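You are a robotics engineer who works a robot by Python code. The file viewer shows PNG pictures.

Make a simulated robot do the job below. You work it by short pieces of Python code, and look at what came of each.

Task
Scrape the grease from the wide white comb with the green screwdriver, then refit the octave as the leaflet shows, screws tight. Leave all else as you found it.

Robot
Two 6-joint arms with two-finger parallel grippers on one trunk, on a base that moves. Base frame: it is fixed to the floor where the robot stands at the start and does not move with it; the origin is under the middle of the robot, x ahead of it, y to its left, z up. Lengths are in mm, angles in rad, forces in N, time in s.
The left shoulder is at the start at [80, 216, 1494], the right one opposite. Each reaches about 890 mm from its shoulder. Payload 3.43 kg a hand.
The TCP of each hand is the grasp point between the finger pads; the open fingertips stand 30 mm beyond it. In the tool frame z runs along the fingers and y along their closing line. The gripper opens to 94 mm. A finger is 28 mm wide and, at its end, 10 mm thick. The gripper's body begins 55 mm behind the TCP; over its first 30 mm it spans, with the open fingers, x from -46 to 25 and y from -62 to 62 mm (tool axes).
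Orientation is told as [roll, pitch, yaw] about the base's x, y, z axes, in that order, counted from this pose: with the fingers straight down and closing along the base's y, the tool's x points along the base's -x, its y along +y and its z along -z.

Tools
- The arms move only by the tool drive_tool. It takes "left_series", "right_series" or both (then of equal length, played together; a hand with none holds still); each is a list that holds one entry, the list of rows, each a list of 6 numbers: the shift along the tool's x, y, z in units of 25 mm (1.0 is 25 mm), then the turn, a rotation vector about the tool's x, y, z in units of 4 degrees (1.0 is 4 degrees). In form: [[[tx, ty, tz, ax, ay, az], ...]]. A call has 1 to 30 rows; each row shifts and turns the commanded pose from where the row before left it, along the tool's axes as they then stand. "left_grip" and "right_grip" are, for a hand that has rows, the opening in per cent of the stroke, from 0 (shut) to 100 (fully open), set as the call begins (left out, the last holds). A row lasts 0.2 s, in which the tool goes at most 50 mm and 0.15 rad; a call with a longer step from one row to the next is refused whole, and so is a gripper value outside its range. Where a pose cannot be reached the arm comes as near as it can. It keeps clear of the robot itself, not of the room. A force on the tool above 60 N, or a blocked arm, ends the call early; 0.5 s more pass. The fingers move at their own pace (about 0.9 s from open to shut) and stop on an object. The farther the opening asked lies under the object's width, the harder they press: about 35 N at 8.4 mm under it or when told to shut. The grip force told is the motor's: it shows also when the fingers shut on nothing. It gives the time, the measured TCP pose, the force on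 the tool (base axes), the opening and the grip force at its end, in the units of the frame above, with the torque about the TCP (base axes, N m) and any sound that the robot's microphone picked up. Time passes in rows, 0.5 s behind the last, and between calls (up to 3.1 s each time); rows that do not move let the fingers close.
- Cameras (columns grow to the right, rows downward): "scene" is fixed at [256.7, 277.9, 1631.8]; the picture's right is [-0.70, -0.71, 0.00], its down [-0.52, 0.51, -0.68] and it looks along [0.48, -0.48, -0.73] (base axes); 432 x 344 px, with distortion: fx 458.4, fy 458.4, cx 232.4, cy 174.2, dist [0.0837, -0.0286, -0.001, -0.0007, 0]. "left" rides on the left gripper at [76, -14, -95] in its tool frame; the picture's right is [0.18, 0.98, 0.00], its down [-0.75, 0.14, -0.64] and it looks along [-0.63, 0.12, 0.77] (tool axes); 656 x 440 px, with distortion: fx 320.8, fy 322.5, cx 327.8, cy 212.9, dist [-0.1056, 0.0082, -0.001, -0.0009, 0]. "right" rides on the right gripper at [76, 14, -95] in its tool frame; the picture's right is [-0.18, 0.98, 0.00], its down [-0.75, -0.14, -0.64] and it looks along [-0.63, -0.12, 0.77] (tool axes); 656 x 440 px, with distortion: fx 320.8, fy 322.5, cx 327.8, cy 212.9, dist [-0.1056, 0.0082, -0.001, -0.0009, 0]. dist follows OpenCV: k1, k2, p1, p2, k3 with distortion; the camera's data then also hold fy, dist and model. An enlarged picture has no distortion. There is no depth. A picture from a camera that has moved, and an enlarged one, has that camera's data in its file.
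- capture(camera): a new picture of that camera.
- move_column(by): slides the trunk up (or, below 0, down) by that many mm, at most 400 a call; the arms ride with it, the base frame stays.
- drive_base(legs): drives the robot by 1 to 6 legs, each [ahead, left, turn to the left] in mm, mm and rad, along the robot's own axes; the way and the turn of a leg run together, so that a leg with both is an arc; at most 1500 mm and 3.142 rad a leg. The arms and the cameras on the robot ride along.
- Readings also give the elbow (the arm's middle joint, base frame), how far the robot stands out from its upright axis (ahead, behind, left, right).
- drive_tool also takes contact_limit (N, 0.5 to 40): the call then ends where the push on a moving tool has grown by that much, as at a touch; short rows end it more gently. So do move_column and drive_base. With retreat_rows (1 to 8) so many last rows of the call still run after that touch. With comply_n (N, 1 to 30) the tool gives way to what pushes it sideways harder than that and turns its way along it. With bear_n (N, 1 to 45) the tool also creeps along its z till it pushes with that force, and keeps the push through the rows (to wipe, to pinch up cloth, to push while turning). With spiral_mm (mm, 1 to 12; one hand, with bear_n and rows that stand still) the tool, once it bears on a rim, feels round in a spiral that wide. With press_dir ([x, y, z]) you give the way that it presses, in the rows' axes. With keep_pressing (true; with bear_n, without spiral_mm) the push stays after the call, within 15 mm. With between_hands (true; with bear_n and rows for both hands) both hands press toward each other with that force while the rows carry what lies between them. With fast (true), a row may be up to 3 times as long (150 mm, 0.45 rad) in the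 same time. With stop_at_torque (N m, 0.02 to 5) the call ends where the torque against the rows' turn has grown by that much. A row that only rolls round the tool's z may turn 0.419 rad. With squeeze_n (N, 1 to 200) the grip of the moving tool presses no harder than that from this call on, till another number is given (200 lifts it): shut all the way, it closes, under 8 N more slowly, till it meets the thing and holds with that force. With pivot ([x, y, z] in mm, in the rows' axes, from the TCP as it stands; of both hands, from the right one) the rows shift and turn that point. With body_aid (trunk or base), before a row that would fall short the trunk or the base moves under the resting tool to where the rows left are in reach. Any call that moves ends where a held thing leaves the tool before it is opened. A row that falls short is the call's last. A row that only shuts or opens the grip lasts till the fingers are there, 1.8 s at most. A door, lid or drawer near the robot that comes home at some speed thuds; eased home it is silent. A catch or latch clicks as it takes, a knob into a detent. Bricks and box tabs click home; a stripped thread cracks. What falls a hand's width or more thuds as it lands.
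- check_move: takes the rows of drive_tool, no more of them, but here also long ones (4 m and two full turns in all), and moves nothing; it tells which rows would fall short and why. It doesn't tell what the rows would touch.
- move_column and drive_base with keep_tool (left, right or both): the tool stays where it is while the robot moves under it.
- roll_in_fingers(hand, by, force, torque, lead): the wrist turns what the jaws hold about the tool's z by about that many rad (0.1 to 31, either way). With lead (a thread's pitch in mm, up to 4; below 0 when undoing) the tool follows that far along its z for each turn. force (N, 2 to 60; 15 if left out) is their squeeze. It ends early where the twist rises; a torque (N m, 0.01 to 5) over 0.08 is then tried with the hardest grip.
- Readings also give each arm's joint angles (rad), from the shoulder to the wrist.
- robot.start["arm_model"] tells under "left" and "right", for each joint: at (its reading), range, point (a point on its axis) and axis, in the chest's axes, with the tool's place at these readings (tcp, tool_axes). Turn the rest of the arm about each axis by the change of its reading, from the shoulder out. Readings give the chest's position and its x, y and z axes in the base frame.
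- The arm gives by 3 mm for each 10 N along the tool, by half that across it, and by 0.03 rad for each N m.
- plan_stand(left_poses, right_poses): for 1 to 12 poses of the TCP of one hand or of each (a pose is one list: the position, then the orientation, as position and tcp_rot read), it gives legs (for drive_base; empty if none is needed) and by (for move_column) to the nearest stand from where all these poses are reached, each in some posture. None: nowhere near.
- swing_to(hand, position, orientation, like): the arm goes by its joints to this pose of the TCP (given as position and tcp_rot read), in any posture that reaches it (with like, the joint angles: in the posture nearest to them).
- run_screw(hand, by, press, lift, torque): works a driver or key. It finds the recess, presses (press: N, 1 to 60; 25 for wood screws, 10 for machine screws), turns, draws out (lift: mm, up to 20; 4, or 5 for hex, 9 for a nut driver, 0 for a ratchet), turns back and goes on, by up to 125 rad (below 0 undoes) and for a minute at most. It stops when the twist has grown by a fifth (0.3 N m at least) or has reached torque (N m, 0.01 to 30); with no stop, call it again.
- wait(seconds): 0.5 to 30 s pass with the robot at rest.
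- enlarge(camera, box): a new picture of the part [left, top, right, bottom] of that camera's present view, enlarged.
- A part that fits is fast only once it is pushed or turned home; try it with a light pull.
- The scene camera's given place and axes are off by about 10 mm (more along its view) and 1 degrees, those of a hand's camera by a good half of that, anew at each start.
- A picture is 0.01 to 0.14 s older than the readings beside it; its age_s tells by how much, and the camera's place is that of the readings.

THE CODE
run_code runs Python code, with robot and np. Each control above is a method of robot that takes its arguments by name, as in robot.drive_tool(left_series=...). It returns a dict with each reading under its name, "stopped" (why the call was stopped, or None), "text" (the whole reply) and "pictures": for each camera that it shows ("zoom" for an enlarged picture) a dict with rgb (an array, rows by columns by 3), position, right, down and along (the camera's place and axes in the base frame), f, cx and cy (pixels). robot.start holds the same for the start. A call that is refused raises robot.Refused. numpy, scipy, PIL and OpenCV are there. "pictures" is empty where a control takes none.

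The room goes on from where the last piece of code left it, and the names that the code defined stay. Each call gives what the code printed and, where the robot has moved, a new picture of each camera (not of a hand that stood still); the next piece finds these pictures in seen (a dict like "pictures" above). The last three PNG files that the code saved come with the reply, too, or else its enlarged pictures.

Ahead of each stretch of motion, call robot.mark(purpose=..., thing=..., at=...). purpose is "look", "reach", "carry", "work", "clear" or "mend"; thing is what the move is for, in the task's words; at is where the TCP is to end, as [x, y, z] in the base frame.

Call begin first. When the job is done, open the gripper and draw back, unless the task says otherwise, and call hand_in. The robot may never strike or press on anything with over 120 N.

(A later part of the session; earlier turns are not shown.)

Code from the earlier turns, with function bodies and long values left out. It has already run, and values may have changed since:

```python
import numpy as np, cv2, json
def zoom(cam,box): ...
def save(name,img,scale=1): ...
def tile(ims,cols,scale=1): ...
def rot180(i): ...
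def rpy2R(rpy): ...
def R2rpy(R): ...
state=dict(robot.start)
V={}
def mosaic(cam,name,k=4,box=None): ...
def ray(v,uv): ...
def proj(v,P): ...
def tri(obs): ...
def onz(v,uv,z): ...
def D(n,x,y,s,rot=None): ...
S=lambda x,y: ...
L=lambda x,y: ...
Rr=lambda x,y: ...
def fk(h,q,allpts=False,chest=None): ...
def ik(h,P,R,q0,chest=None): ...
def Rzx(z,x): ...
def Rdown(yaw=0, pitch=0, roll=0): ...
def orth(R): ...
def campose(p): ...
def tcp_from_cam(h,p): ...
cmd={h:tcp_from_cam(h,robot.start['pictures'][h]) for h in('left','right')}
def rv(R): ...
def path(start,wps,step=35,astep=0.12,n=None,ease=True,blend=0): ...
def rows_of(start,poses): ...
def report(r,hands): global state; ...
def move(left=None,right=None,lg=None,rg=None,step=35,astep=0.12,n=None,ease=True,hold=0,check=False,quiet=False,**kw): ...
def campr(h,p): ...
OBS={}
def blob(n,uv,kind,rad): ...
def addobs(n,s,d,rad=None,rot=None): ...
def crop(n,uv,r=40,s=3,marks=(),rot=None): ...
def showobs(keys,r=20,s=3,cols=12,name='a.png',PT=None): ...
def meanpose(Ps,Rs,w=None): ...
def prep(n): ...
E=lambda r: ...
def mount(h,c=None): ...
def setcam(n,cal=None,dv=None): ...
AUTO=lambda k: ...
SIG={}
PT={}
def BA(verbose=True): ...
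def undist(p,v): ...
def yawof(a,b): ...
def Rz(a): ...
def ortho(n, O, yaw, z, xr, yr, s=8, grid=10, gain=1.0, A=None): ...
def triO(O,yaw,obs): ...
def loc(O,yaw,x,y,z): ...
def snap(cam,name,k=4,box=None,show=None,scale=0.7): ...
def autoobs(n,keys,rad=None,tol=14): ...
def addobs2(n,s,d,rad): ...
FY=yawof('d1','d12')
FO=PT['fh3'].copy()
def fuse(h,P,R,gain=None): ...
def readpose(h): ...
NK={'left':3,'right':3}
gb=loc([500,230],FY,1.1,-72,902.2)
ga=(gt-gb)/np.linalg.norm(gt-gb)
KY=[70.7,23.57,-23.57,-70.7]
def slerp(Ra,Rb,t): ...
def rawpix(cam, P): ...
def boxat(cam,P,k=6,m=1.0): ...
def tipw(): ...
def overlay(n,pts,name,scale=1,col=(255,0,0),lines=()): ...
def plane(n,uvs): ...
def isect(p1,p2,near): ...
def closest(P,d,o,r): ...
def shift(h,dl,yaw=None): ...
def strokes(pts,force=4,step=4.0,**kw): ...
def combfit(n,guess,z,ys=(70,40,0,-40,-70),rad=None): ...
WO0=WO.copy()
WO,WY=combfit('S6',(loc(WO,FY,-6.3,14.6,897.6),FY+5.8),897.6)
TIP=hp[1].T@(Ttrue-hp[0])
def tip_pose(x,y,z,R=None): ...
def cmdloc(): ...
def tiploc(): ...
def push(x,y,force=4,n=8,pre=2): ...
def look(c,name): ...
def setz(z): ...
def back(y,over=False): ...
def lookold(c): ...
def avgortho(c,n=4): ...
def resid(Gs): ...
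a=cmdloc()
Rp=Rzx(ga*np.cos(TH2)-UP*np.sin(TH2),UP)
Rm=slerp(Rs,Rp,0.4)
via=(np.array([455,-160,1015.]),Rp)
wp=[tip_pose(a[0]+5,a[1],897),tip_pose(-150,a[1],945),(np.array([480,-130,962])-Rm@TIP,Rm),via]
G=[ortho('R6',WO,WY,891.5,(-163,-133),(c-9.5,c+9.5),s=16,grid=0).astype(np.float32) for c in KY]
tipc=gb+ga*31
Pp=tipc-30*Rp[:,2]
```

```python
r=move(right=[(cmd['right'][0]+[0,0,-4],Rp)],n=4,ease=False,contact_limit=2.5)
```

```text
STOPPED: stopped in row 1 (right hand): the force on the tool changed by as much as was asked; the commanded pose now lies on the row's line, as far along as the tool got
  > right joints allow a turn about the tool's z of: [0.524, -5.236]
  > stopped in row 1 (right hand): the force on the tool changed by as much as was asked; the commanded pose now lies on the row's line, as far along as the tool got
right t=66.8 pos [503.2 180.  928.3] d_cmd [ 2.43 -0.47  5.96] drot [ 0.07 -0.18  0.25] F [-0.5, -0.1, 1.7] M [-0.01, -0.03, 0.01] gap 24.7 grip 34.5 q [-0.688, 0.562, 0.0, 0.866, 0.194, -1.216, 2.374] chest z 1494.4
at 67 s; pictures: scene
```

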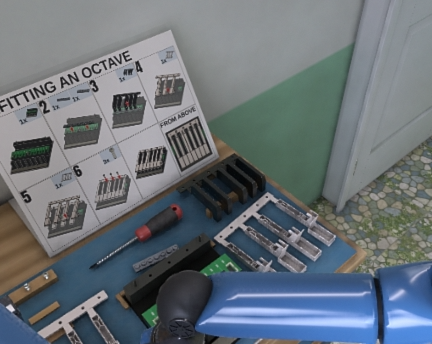

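```python
cmd['right']=(np.array([502.6,180,927.6]),Rp); NK['right']=1
def trange(h,P,R,b,q0=None):
    ok=[]; q=np.array([0,0.5,0,1.2,0,-1.5,0.]) if q0 is None else q0
    for z in np.arange(1505,1130,-25):
        q1,e=ik(h,np.array(P,float),R,q,chest=np.array([b,0,z]))
        if e<0.5: q=q1
        if e<0.5 and q1[3]>0.55 and abs(q1[5])<1.97: ok.append(int(z))
    return (min(ok),max(ok)) if ok else None
KP=[('long pick','right',[710,33,920],Rdown(-105)),('long over rail','right',[660,20,990],Rdown(-98)),('long place','right',[585,3,975],Rdown(-93)),
('short pick','left',[772,322,920],Rdown(-18)),('short pick10','left',[767,324,920],Rdown(-18,10)),('short place','left',[589,86,975],Rdown(-93)),
('black pick','right',[735,-178,945],Rdown()),('black lift','right',[735,-178,1010],Rdown()),('black place','right',[610,25,1000],Rdown()),
('narrow pick','left',[655,226,920],Rdown()),('wide pick','right',[600,-178,920],Rdown()),('white place','left',[530,40,1010],Rdown()),('white place','right',[530,40,1010],Rdown()),
('screw pick','left',[817,266,940],Rdown()),('screw pick20','left',[807,266,940],Rdown(0,20)),('screw place20','left',[655,0,1000],Rdown(0,20)),('screw place','left',[665,0,1000],Rdown()),
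('red pick','right',[773,-30,920],Rdown(-90)),('red pick L','left',[773,0,920],Rdown(-90)),('screwing R','right',[665,-5,1135],Rdown()),('screwing L','left',[670,74,1135],Rdown())]
for name,h,P,R in KP: print(name.ljust(14),h.ljust(6),[trange(h,P,R,b) for b in(0,50,90,130)])
p=V['R6']; mp,mr=mount('right')
def rawray(cam,v,uv):
    p=robot.start['pictures'][cam]; K=np.array([[p['f'],0,p['cx']],[0,p['fy'],p['cy']],[0,0,1]])
    x=cv2.undistortPoints(np.array([[uv]],float),K,np.array(p['dist'])).ravel(); d=v['R']@np.r_[x,1]; return v['position'],d/np.linalg.norm(d)
for uv in((265,130),(280,138),(250,60)):
    o,d=rawray('right',V['R6'],uv); print([o+d*(z-o[2])/d[2] for z in(50,300)])
```

```text
long pick      right  [None, (1205, 1355), (1280, 1430), (1305, 1480)]
long over rail right  [(1305, 1430), (1355, 1505), (1405, 1505), (1430, 1505)]
long place     right  [(1380, 1505), (1405, 1505), (1430, 1505), (1455, 1505)]
short pick     left   [None, (1180, 1280), (1255, 1405), (1305, 1480)]
short pick10   left   [(1155, 1230), (1155, 1380), (1230, 1455), (1255, 1505)]
short place    left   [(1405, 1505), (1430, 1505), (1455, 1505), (1455, 1505)]
black pick     right  [(1180, 1305), (1280, 1430), (1330, 1505), (1355, 1505)]
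black lift     right  [(1230, 1355), (1355, 1505), (1405, 1505), (1430, 1505)]
black place    right  [(1355, 1505), (1405, 1505), (1430, 1505), (1455, 1505)]
narrow pick    left   [(1305, 1455), (1330, 1505), (1355, 1505), (1380, 1505)]
wide pick      right  [(1330, 1505), (1380, 1505), (1380, 1505), (1405, 1505)]
white place    left   [(1455, 1505), (1480, 1505), (1480, 1505), (1505, 1505)]
white place    right  [(1430, 1505), (1455, 1505), (1480, 1505), (1480, 1505)]
screw pick     left   [None, None, (1205, 1305), (1280, 1430)]
screw pick20   left   [(1155, 1255), (1155, 1405), (1155, 1480), (1205, 1505)]
screw place20  left   [(1255, 1505), (1305, 1505), (1330, 1505), (1355, 1505)]
screw place    left   [(1305, 1455), (1380, 1505), (1405, 1505), (1430, 1505)]
red pick       right  [None, (1155, 1205), (1205, 1355), (1280, 1430)]
red pick L     left   [None, None, (1205, 1330), (1255, 1405)]
screwing R     right  [(1455, 1505), (1505, 1505), None, None]
screwing L     left   [(1480, 1505), None, None, None]
[array([ 155.53, -203.16,   50.  ]), array([ 229.62, -182.02,  300.  ])]
[array([ 193.66, -245.01,   50.  ]), array([ 258.9 , -214.16,  300.  ])]
[array([197.21,  15.74,  50.  ]), array([261.63, -13.92, 300.  ])]
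at 67 s; pictures: none, as the robot has not moved
```

```python
LY=-15.5; LO=np.array([711,33.4,0])
save('a.png',np.vstack([ortho(n,LO,LY,892.5,(-30,20),(-65,65),s=9,grid=5,gain=1.3) for n in('S1','R2b','R1')]))
SO=onz('L1',D('L1',363,244,.75)[1],897.5); p1=onz('L1',D('L1',370,317,.75)[1],897.5); p5=onz('L1',D('L1',357,180,.75)[1],897.5); SY=np.degrees(np.arctan2(*(p5-p1)[[1,0]]))-90; print(SO,p1,p5,np.linalg.norm(p5-p1)/4,SY)
save('b.png',np.vstack([ortho(n,SO,SY,892.5,(-20,20),(-50,50),s=12,grid=5,gain=1.3) for n in('L1','S0')]))
save('c.png',np.vstack([ortho(n,FO,FY,919.7,(-98,-62),(-92,92),s=8.5,grid=5) for n in('S1','L0','R1','R2b')]))
```

```text
[782.83 308.89 897.5 ] [756.15 304.97 897.5 ] [809.99 312.84 897.5 ] 13.603619985000385 -81.69114860830774
at 67 s; pictures: a.png, b.png, c.png
```

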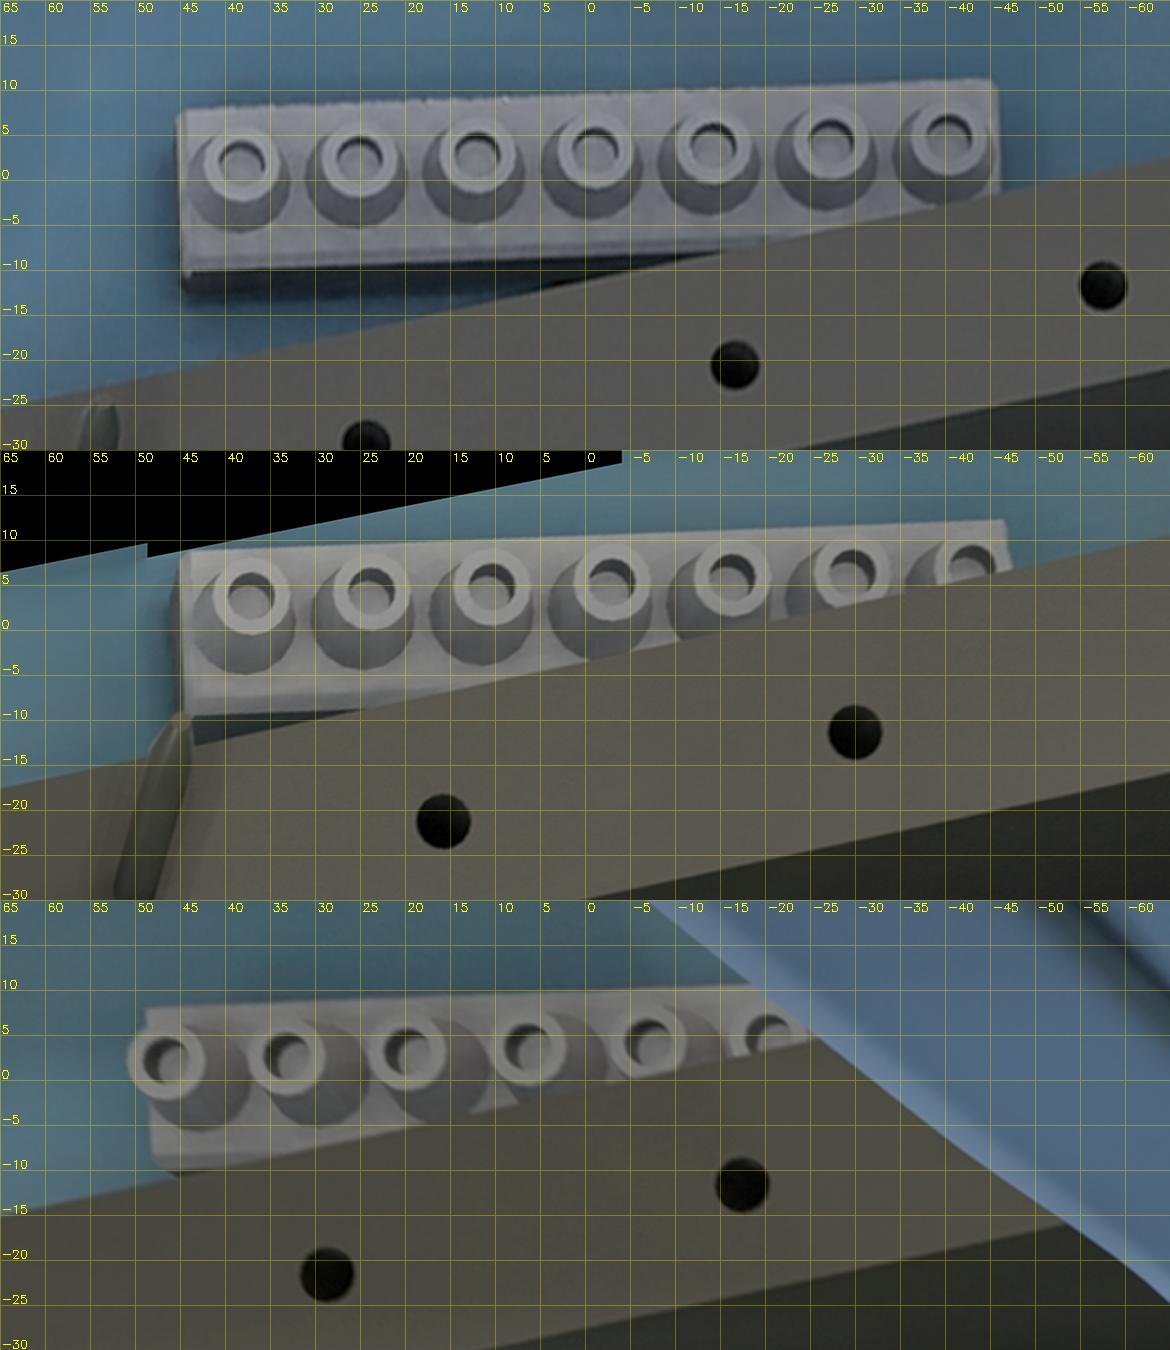

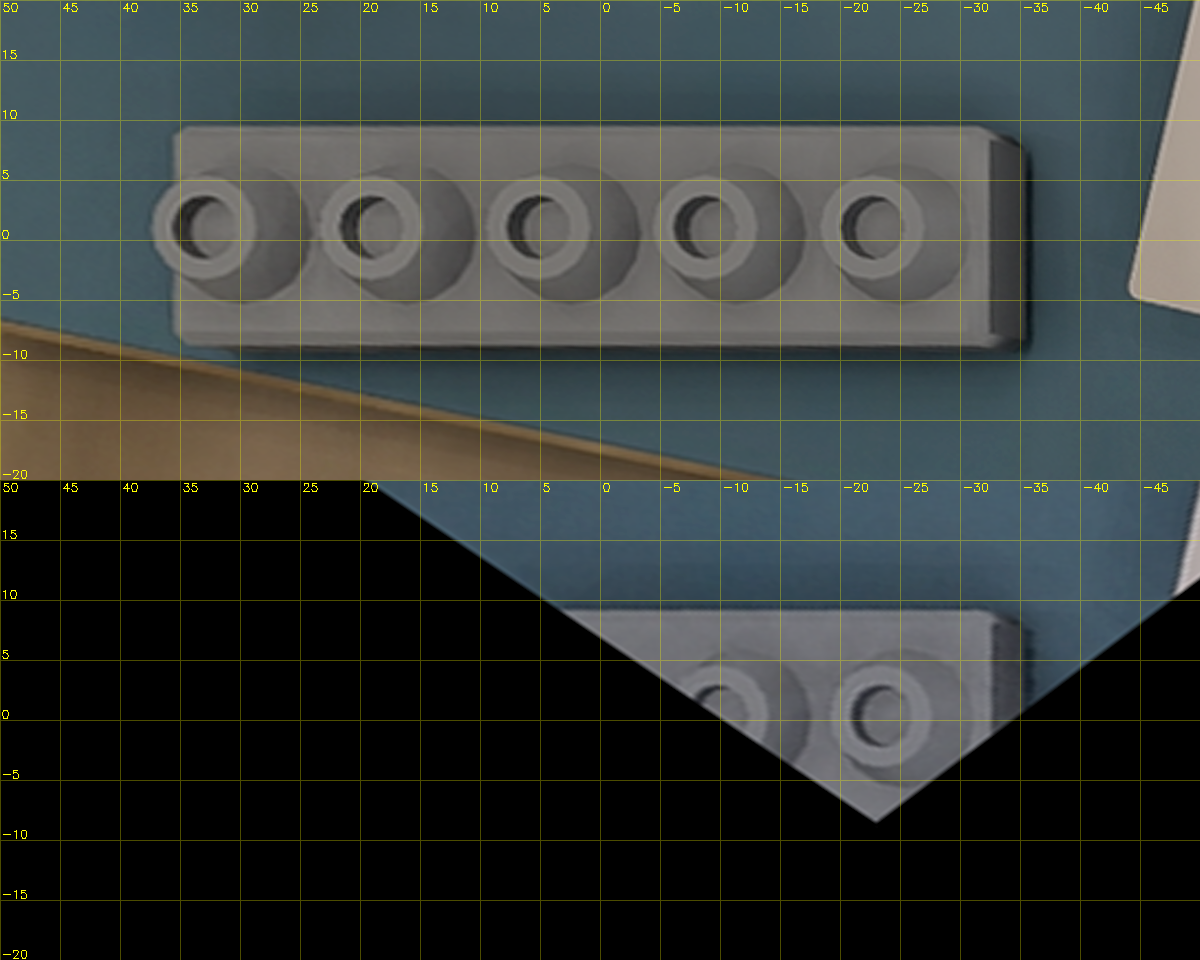

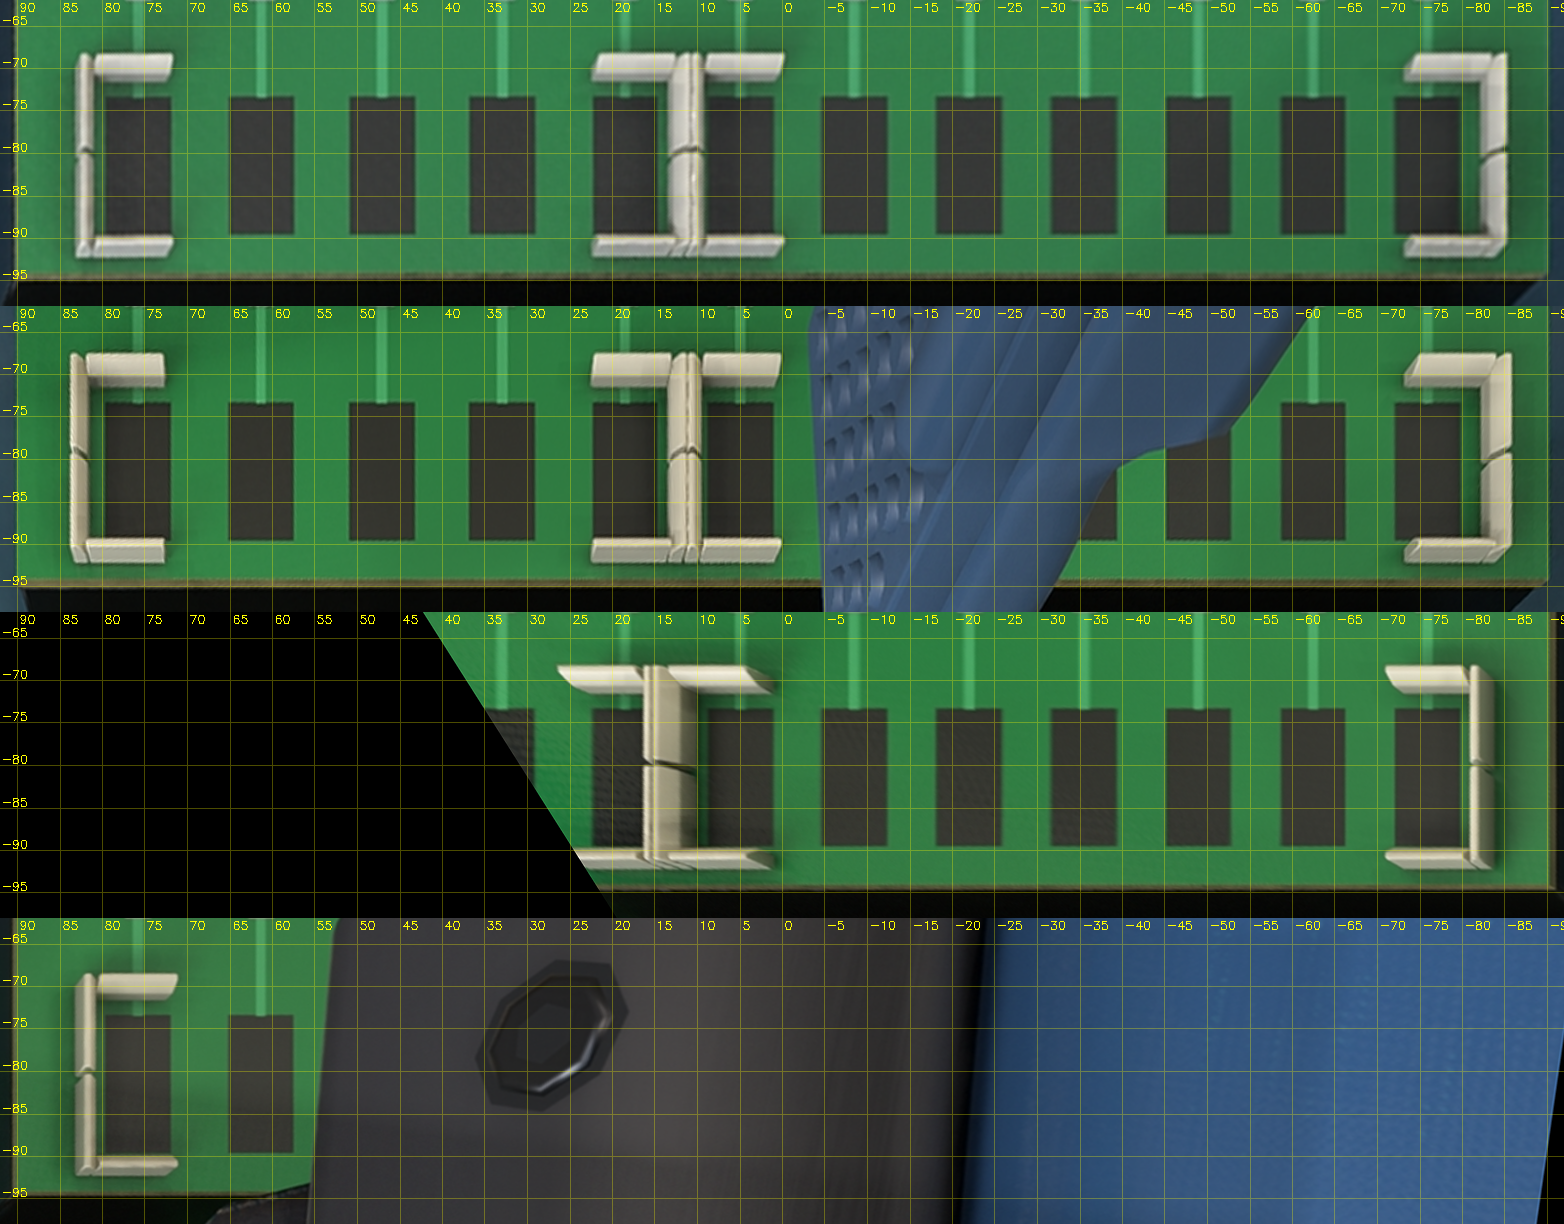

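```python
a=[(2.0,38.2),(2.5,25.1),(3.0,12.0),(3.5,-1.1),(3.9,-14.2),(4.4,-27.2)]; b=[(3.7,37.1),(4.2,23.8),(4.7,10.4),(5.2,-2.9),(5.7,-16.3),(6.2,-29.6)]; c=[(2.0,46.6),(2.5,33.2),(3.0,19.8),(3.5,6.4),(4.0,-7.0),(4.4,-20.4)]
Q=np.array([loc(LO,LY,*triO(LO,LY,[('S1',892.5,*p),('R2b',892.5,*q_),('R1',892.5,*r_)])[0]) for p,q_,r_ in zip(a,b,c)]); print(Q)
cf=np.polyfit(np.arange(6)-3,Q,1); LSO=cf[1]; LSY=np.degrees(np.arctan2(cf[0][0],-cf[0][1])); print(LSO,LSY,np.linalg.norm(cf[0]))
print(triO(LO,LY,[('S1',892.5,7.8,44.3),('R2b',892.5,9.0,43.8),('R1',892.5,7.9,48.8)]))
Q=np.array([onz('L1',proj(V['L1'],loc(SO,SY,1.1,y,892.5)),LSO[2]) for y in(33.0,19.0,5.1,-8.8,-22.7)]); SSO=Q.mean(0); d=Q[0]-Q[4]; SSY=np.degrees(np.arctan2(-d[0],d[1])); print(SSO,SSY,np.linalg.norm(d)/4)
# finger profile on the plane x_tool=+13.5
v=V['R2']; P,R=v['hand']; A=np.array([-R[:,2],R[:,1],R[:,0]]).T
save('a.png',ortho('R2',P,0,13.5,(-35,60),(-60,60),s=10,grid=5,A=A,gain=1.4))
```

```text
[[719.12  71.51 898.65]
 [716.16  58.86 898.61]
 [713.15  46.18 898.6 ]
 [710.19  33.53 898.56]
 [707.15  20.86 898.55]
 [704.17   8.26 898.5 ]]
[710.16  33.54 898.56] -13.301086834713146 13.002573684632315
(array([  5.5 ,  44.66, 895.82]), [0.03, 0.09, 0.09])
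[782.35 308.81 898.56] -81.69114860830783 13.539519662010575
at 67 s; pictures: a.png
```

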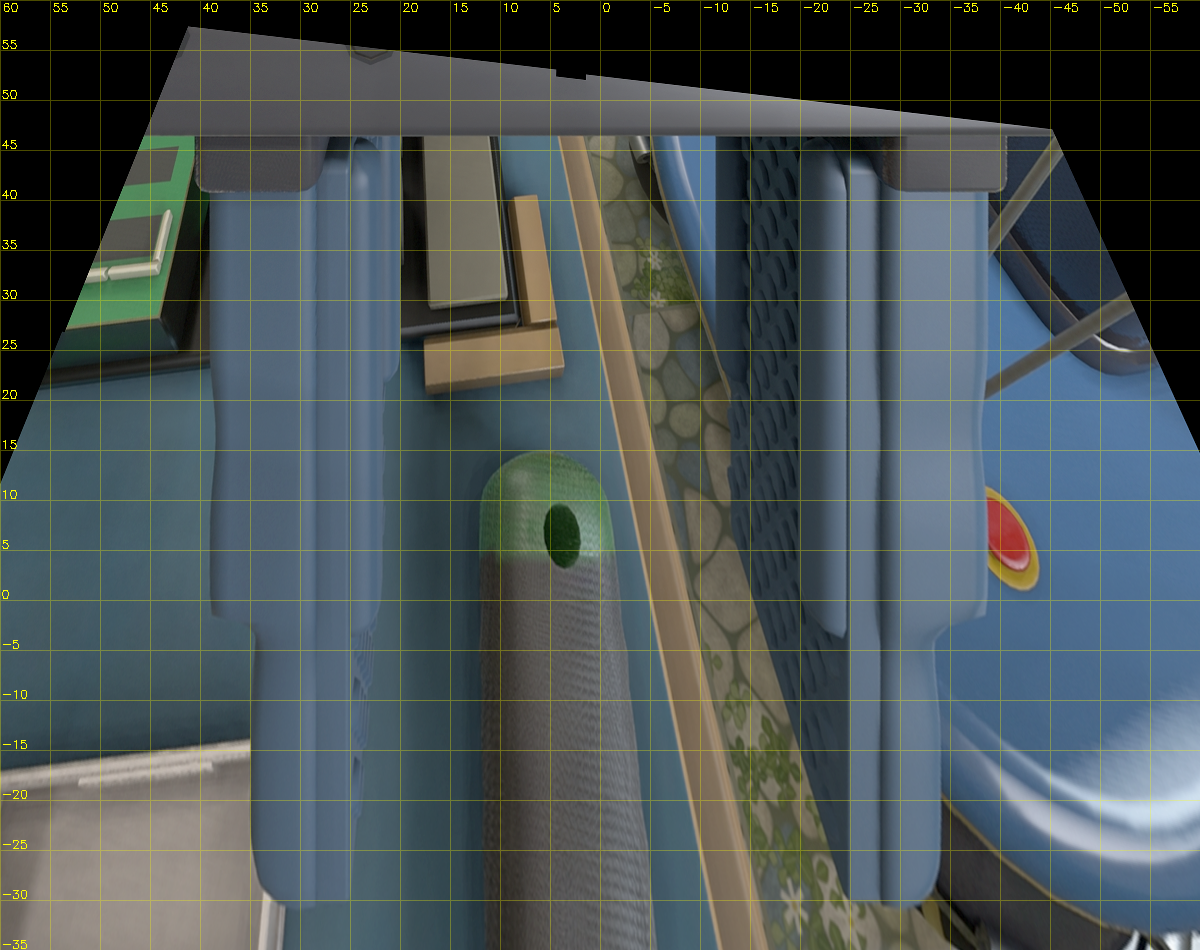

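```python
robot.mark(purpose='clear',thing='green screwdriver',at=[503,175,1000])
r=move(right=[cmd['right']],n=1,rg=42)
B=135
RL=Rdown(LSY-90); RS=Rdown(SSY+90)
PLg=loc(LSO,LSY,0,8,921.3); PSg=np.r_[SSO[:2],921.3]
print(PLg,PSg)
wr=[(cmd['right'][0]+[0,0,50],Rp),([530,130,1010],slerp(Rp,RL,0.5)),(np.r_[PLg[:2],1000]-[B,0,0],RL)]
wl=[(np.r_[PSg[:2],990]-[B,0,0],RS)]
move(left=wl,right=wr,check=True)
robot.mark(purpose='reach',thing='the two rubber contact strips',at=[float(x) for x in PLg])
r=move(left=wl,right=wr,lg=40)
```

```text
> right joints allow a turn about the tool's z of: [0.524, -5.236]
right t=67.6 pos [502.7 180.2 927.8] d_cmd [0.1 0.2 0.2] drot [ 0.07 -0.18  0.25] F [0.4, 1.0, 0.2] M [0.03, -0.01, -0.02] gap 40.0 grip 0.1 q [-0.689, 0.56, 0.0, 0.867, 0.194, -1.216, 2.375] chest z 1494.4
[712.    41.33 921.3 ] [782.35 308.81 921.3 ]
9 rows: every row is in reach
  > left joints allow a turn about the tool's z of: [2.967, -2.967]
  > right joints allow a turn about the tool's z of: [0.698, -5.236]
left t=69.8 pos [647.6 308.  989.2] d_cmd [ 0.25 -0.81 -0.8 ] drot [ 0.26 -0.19  0.17] F [0.2, -0.2, -0.4] M [0.01, 0.02, 0.02] gap 37.7 grip 0.0 q [0.161, 0.682, 0.0, 0.874, -0.003, -1.553, -0.012] chest z 1494.4
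right t=69.8 pos [ 575.9   40.1 1002.4] d_cmd [-1.1  -1.23  2.4 ] drot [ 0.36 -0.2   0.23] F [-0.1, 0.3, -0.9] M [0.01, -0.03, 0.02] gap 40.0 grip 0.1 q [-0.475, 0.606, 0.0, 1.047, 0.003, -1.648, 2.276] chest z 1494.4
at 70 s; pictures: scene, right, left
```

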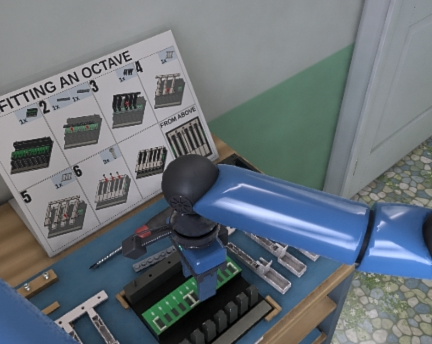

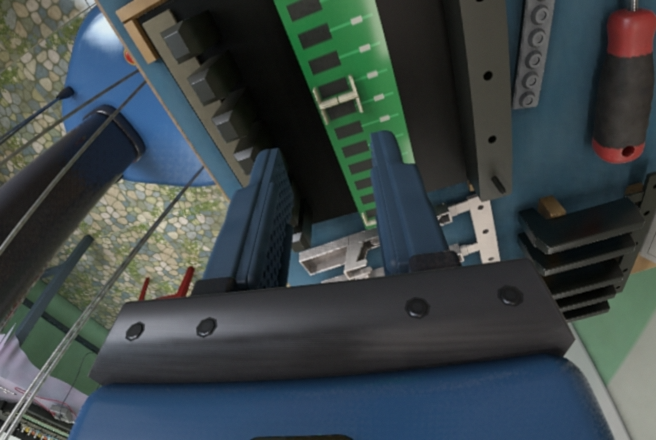

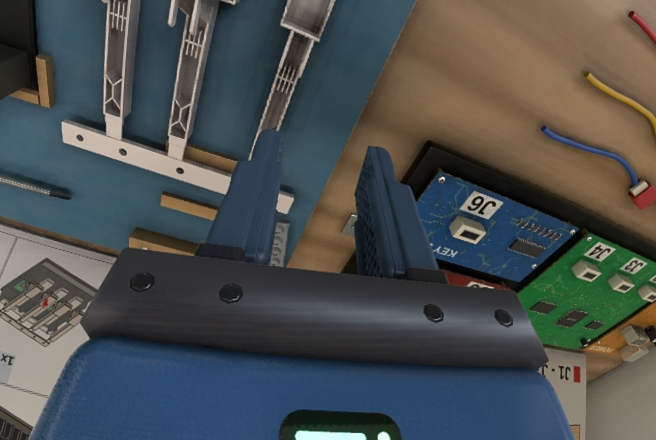

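```python
v=snap('right','R7',4,[230,0,656,330],'a.png',0.7)
v=snap('left','L2',4,[40,0,330,230],'b.png',0.7)
def tri_rays(rs):
    A=np.zeros((3,3));b=np.zeros(3)
    for o,d in rs: M=np.eye(3)-np.outer(d,d); A+=M;b+=M@o
    return np.linalg.solve(A,b)
es=tri_rays([ray(V['R2'],D('R2',985,315,.8)[1]),rawray('right',V['R6'],(165,25))]); print('e-stop',es)
for xy in((885,480),(905,505),(720,130),(695,70)):
    print([onz('R2',D('R2',*xy,.8)[1],z) for z in(es[2]-150,es[2]-30)])
```

```text
right cam-cmd [-3.05 -2.15  2.37] [ 0.28 -0.16  0.16] | read-cmd [-1.1  -1.23  2.4 ] [ 0.36 -0.2   0.23] | fk-cmd [-0.55 -2.7   2.02] [ 0.28 -0.19  0.12]
left cam-cmd [-0.47 -1.13 -1.  ] [ 0.13 -0.27  0.26] | read-cmd [ 0.25 -0.81 -0.8 ] [ 0.26 -0.19  0.17] | fk-cmd [ 0.95 -1.41  0.1 ] [ 0.2  -0.16  0.23]
e-stop [ 81.5  147.64 268.83]
[array([166.04, 265.14, 118.83]), array([208.61, 256.68, 238.83])]
[array([155.35, 293.91, 118.83]), array([199.19, 282.01, 238.83])]
[array([ 206.94, -127.74,  118.83]), array([244.61, -89.22, 238.83])]
[array([ 211.06, -199.26,  118.83]), array([ 248.24, -152.19,  238.83])]
at 70 s; pictures: a.png, b.png
```

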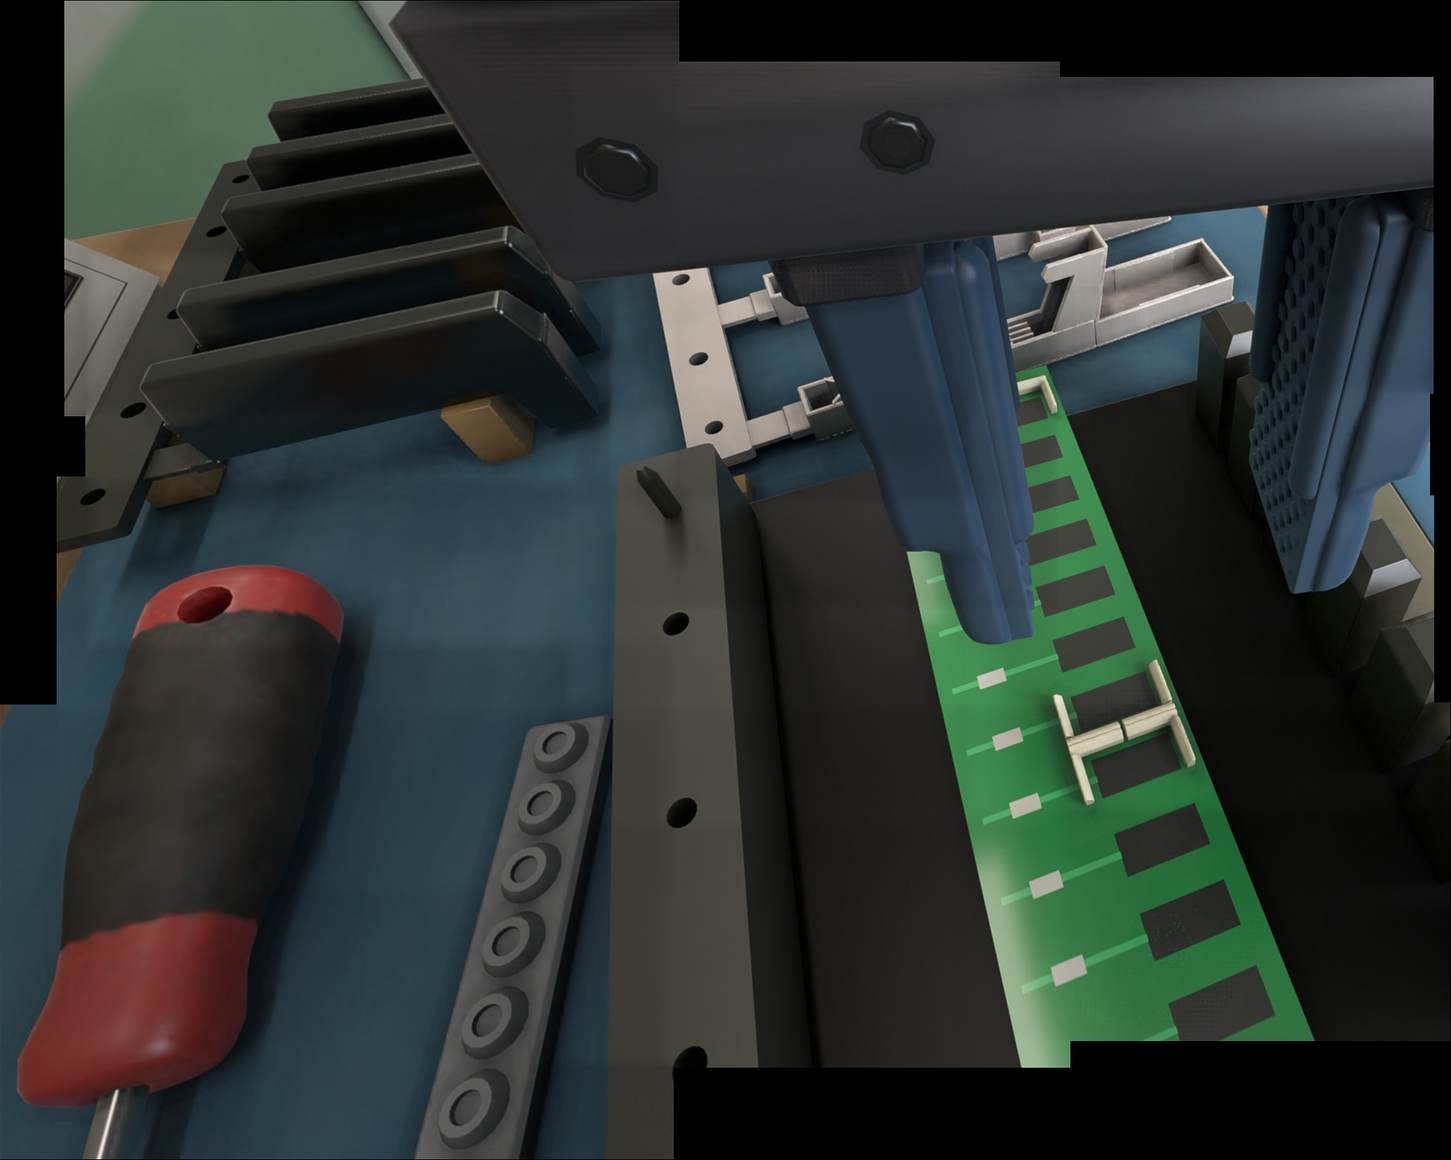

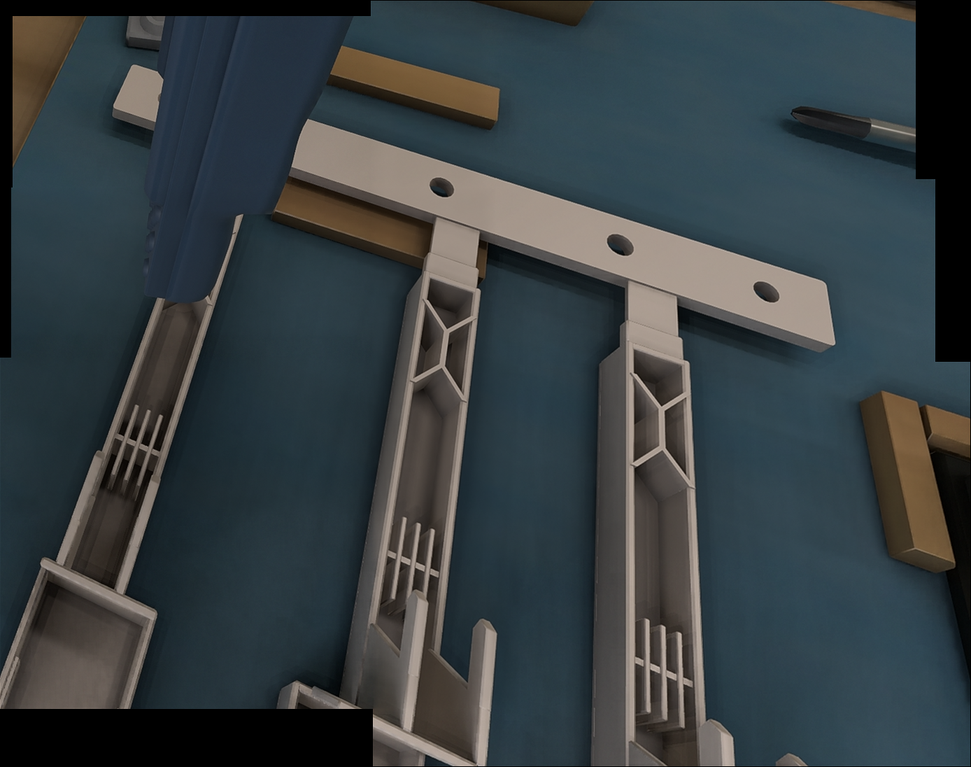

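```python
got=addobs2('R7',.7,dict(d4=(1068,970),d5=(1046,884),d6=(1025,805),d7=(1007,739),d8=(991,678),fh3=(681,812),fh4=(676,623),bh1=(92,496),bh2=(133,410),bh4=(216,231),bh5=(240,179)),32)
got+=addobs2('S1',.75,dict(bh1=(806,168),bh2=(856,137),bh3=(921,98),bh4=(984,60),bh5=(1029,32)),13)
got+=addobs2('L2',.7,dict(nh3=(441,187),nh4=(620,244),nh5=(766,292)),30)
showobs(got,r=30,s=2,cols=10,name='b.png')
robot.mark(purpose='reach',thing='the two rubber contact strips (step closer)',at=[float(PLg[0]),float(PLg[1]),1000])
for h,n in(('right','R7'),('left','L2')): fuse(h,*V[n]['hand0'],gain=0.7)
r=robot.drive_base(legs=[[B,0,0]])
for h in cmd: cmd[h]=(cmd[h][0]+[B,0,0],cmd[h][1])
report(r,['left','right']); print(r['robot x, y, heading'],r['chest position'],r['chest axes'])
```

```text
left t=72.1 pos [784.8 309.  990.3] d_cmd [2.53 0.87 0.93] drot [ 0.08 -0.15  0.02] F [-0.2, -0.1, -0.9] M [0.01, 0.02, -0.02] gap 37.7 grip 0.1 q [0.161, 0.682, 0.0, 0.874, -0.003, -1.553, -0.012] chest z 1493.3
right t=72.1 pos [ 709.7   40.9 1001.7] d_cmd [-0.85  0.75  0.03] drot [-0.26 -0.04  0.21] F [0.1, -0.1, -0.5] M [-0.01, -0.03, 0.0] gap 40.0 grip 0.1 q [-0.478, 0.613, 0.0, 1.037, -0.002, -1.648, 2.278] chest z 1493.3
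[138.5, 2.0, -0.0] [135.2, 0.4, 1493.3] [[1.0, 0.0, 0.001], [0.0, 1.0, -0.0001], [-0.001, 0.0001, 1.0]]
at 72 s; pictures: scene, right, left, b.png
```

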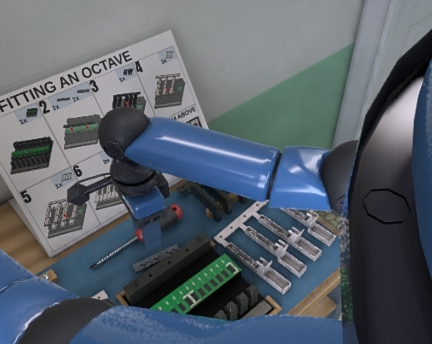

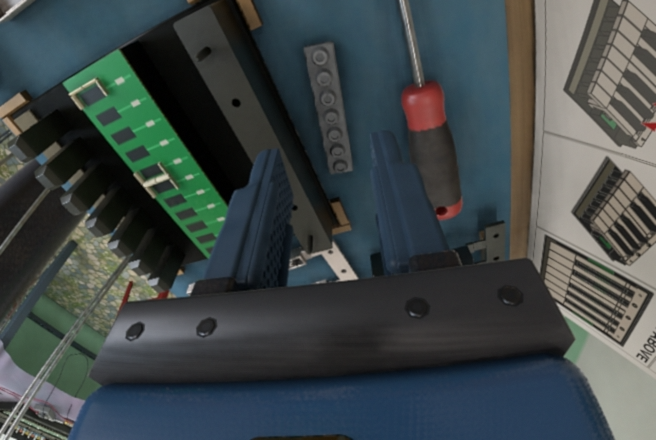

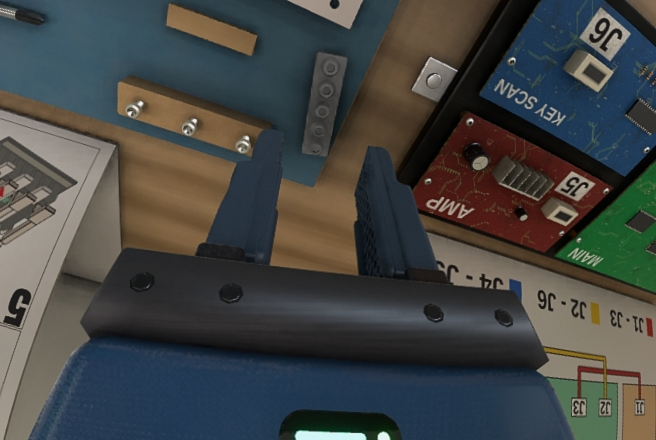

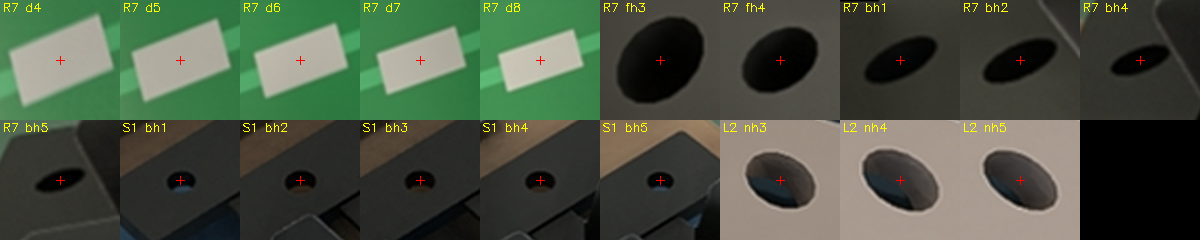

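```python
CH=np.array(state['chest position'])
for k in('bh1','bh2','bh3','bh4','bh5'): SIG['S1',k]=1.3
v=snap('right','R8',4,[50,0,540,290],'a.png',0.62)
v=snap('left','L3',4,[0,0,400,200],'b.png',0.75)
```

```text
right cam-cmd [ 0.41  1.99 -0.45] [-0.38 -0.    0.07] | read-cmd [-0.85  0.75  0.03] [-0.26 -0.04  0.21] | fk-cmd [ 0.74  1.05 -0.05] [-0.28 -0.04  0.02]
left cam-cmd [-0.99 -0.56  0.51] [ 0.05 -0.15  0.03] | read-cmd [2.53 0.87 0.93] [ 0.08 -0.15  0.02] | fk-cmd [ 0.02  0.67 -0.37] [ 0.06 -0.    0.07]
at 72 s; pictures: a.png, b.png
```

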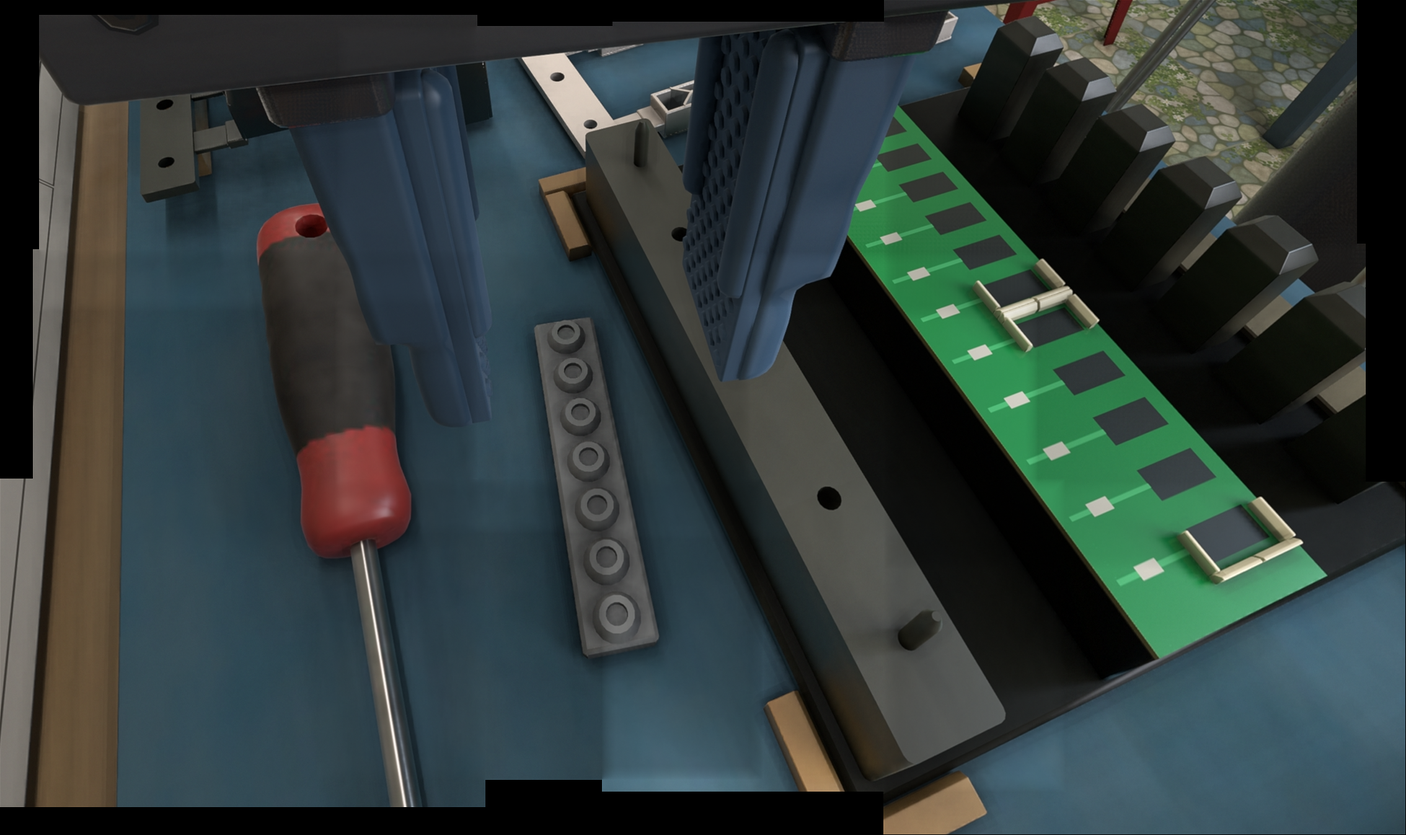

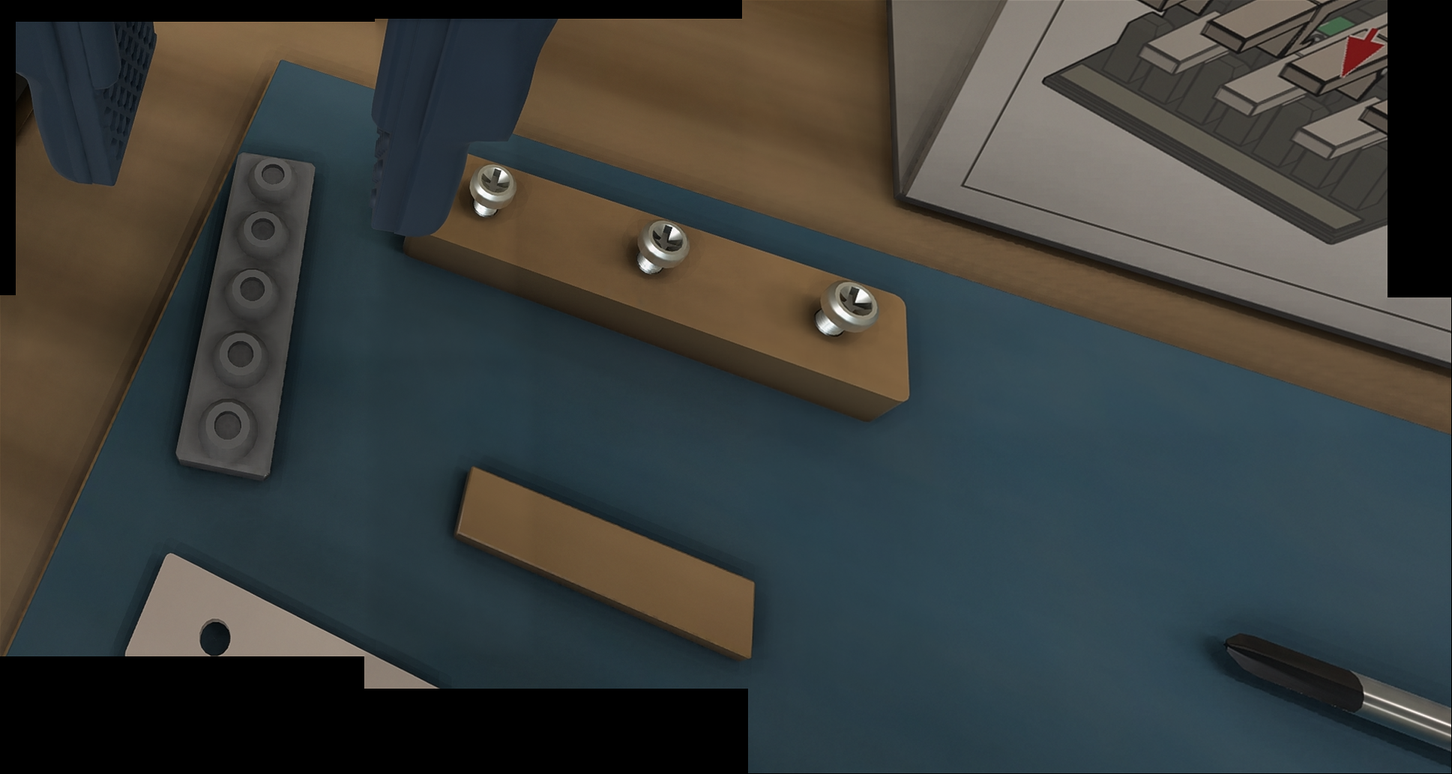

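```python
from scipy.ndimage import map_coordinates
def circfind(n,P,rads,A=None,search=2.5,s=12,sign=0):
    # centre of concentric circles on the plane through P (normal = A[:,2]); returns pixel, world point, score
    A=np.eye(3) if A is None else A; m=max(rads)+search+1.5
    im=ortho(n,P,0,0,(-m,m),(-m,m),s=s,grid=0,A=A).astype(np.float32).mean(2); im=cv2.GaussianBlur(np.log(im+12),(0,0),1.5)
    gy,gx=np.gradient(im); t=np.linspace(0,2*np.pi,60,endpoint=False); c,sn=np.cos(t),np.sin(t); c0=m*s
    def score(ci,cj):
        tot=0
        for r in rads:
            ii=ci[...,None]+r*s*sn; jj=cj[...,None]+r*s*c
            g=map_coordinates(gy,[ii,jj],order=1)*sn+map_coordinates(gx,[ii,jj],order=1)*c
            g=np.abs(g) if sign==0 else np.maximum(sign*g,0)
            tot=tot+np.sqrt(g).mean(-1)
        return tot
    d=np.arange(-search*s,search*s+1,1.); I,J=np.meshgrid(c0+d,c0+d,indexing='ij'); sc=score(I,J); k=np.unravel_index(sc.argmax(),sc.shape)
    d=np.arange(-1.5,1.51,0.15); I,J=np.meshgrid(I[k]+d,J[k]+d,indexing='ij'); sc2=score(I,J); k=np.unravel_index(sc2.argmax(),sc2.shape)
    W=np.array(P)+A@np.array([(c0-I[k])/s,(c0-J[k])/s,0]); return proj(V[n],W),W,float(sc2.max()/np.median(sc))
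got=addobs2('R8',.62,dict(d1=(1148,569),d2=(1099,506),d3=(1056,451),d4=(1016,399),d5=(979,352),d6=(947,312),d7=(918,273),d8=(890,238),fh2=(829,497),bh1=(165,162),bh2=(164,104)),32)
got+=addobs2('L3',.75,dict(nh1=(214,637)),28)
for k in [k for k in OBS if k[1][:2] in('ls','sc')]: del OBS[k]
for n,ks in dict(S1=range(1,8),R2b=range(1,6),R1=range(1,5),R7=range(2,8),R8=range(1,8)).items():
    for i in ks:
        uv,W,sc=circfind(n,loc(LSO,LSY,0,(4-i)*13,LSO[2]),[2.55,4.15]); OBS[n,f'ls{i}']=uv; SIG[n,f'ls{i}']=1.0; got.append((n,f'ls{i}'))
for n,ks in dict(L1=range(1,6),L3=range(1,6),S0=[5]).items():
    for i in ks:
        uv,W,sc=circfind(n,loc(SSO,SSY,0,(3-i)*13.55,LSO[2]),[2.55,4.15]); OBS[n,f'ss{i}']=uv; SIG[n,f'ss{i}']=1.0; got.append((n,f'ss{i}'))
addobs('L3',.75,dict(slatRR=(755,581),slatRL=(472,466),slatFR=(750,657),redtip=(1226,646)))
showobs(got,r=30,s=2,cols=12,name='b.png')
sd=BA()
for k in sorted(PT):
    if k[:2] in('ls','ss','bh','fh','nh') or k in('d1','d12'): print(k,PT[k],sd[k])
```

```text
cost 1483.701870824372 516
scene [ 2.78  3.91 -9.27 26.8   2.93 -0.18] sd [1.51 1.24 1.45 1.76 1.74 1.16]
left [ 2.43  1.94 -6.13  1.65  1.37  9.35] sd [0.42 0.27 0.88 2.14 1.46 0.88]
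right [ 1.63  0.34 -2.29 -0.09 -0.79 -5.93] sd [0.41 0.32 0.88 1.68 1.3  0.84]
g [ 22.48  39.78  21.81 -62.33  21.71  47.66 -53.27  13.45  29.4  -12.78  29.73]
L0 [-0.01  0.36 -0.75 -0.16 -1.51 -0.52]
L1 [-0.76 -0.34 -0.91  0.5   0.64  0.35]
L2 [ 0.1   0.23  0.04  0.03 -0.07  0.21]
L3 [-0.41  0.02 -0.16 -0.18  0.31 -0.99]
R0 [ 0.03  0.04  0.56  1.28 -1.96 -0.18]
R1 [-0.13  0.92  1.07  0.24  0.32  0.66]
R2b [ 0.14  0.16  0.49 -5.91  1.62 -1.01]
R7 [  0.94 -15.21  -0.16  40.64  -0.46  41.12]
R8 [ 0.17 -0.09 -0.09  2.36 -0.2  -5.26]
L0 med err 0.4 []
L1 med err 0.3 []
L2 med err 0.06 []
L3 med err 0.26 []
R0 med err 0.45 []
R1 med err 0.47 []
R2b med err 0.56 [('ls2', 2.7)]
R7 med err 17.45 [('d4', 17.5), ('d5', 14.9), ('d6', 5.8), ('d7', 3.4), ('d8', 5.6), ('fh3', 79.2), ('fh4', 53.6), ('bh1', 2.0), ('bh2', 7.9), ('ls2', 63.1), ('ls3', 58.1), ('ls4', 53.0), ('ls5', 48.0), ('ls6', 42.6), ('ls7', 37.2)]
R8 med err 1.26 [('d4', 1.8), ('ls5', 2.7), ('ls6', 4.3), ('ls7', 5.4)]
S0 med err 0.33 []
S1 med err 0.87 [('bh1', 7.3), ('bh2', 10.6), ('bh4', 6.4), ('bh5', 7.5)]
bh1 [ 796.9  -103.88  915.04] [0.6  1.15 1.29]
bh2 [ 794.92 -132.17  915.57] [0.64 1.44 1.38]
bh4 [ 807.12 -228.15  898.08] [2.14 3.12 2.72]
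bh5 [ 807.72 -260.66  895.59] [2.38 3.81 2.99]
d1 [612.43 113.71 919.8 ] [0.35 0.3  0.93]
d12 [603.87 -37.3  919.77] [0.35 0.31 0.92]
fh2 [669.16  74.61 926.02] [0.34 0.31 0.93]
fh3 [666.88  34.62 926.05] [0.34 0.32 0.93]
fh4 [664.6   -5.32 926.07] [0.35 0.31 0.93]
ls1 [718.36  71.47 898.92] [0.37 0.33 0.96]
ls2 [715.11  58.59 898.83] [0.37 0.35 0.97]
ls3 [712.19  46.01 898.9 ] [0.36 0.34 0.96]
ls4 [709.3   33.43 898.96] [0.36 0.34 0.96]
ls5 [706.41  20.83 899.  ] [0.39 0.4  1.  ]
ls6 [703.36   8.44 899.9 ] [0.4  0.45 1.09]
ls7 [700.38  -4.01 900.42] [0.41 0.47 1.14]
nh1 [722.57 295.32 901.9 ] [0.47 0.35 0.97]
nh2 [720.1  265.61 901.89] [0.46 0.34 0.97]
nh3 [716.77 225.72 901.91] [0.44 0.33 0.96]
nh4 [713.45 185.9  901.93] [0.43 0.33 0.96]
nh5 [710.96 156.03 901.94] [0.42 0.33 0.96]
ss1 [809.79 312.35 897.41] [0.83 0.43 1.36]
ss2 [796.35 310.41 897.42] [0.74 0.41 1.3 ]
ss3 [782.91 308.47 897.44] [0.67 0.4  1.25]
ss4 [769.49 306.54 897.46] [0.61 0.39 1.2 ]
ss5 [756.07 304.57 897.39] [0.57 0.38 1.14]
at 72 s; pictures: b.png
```

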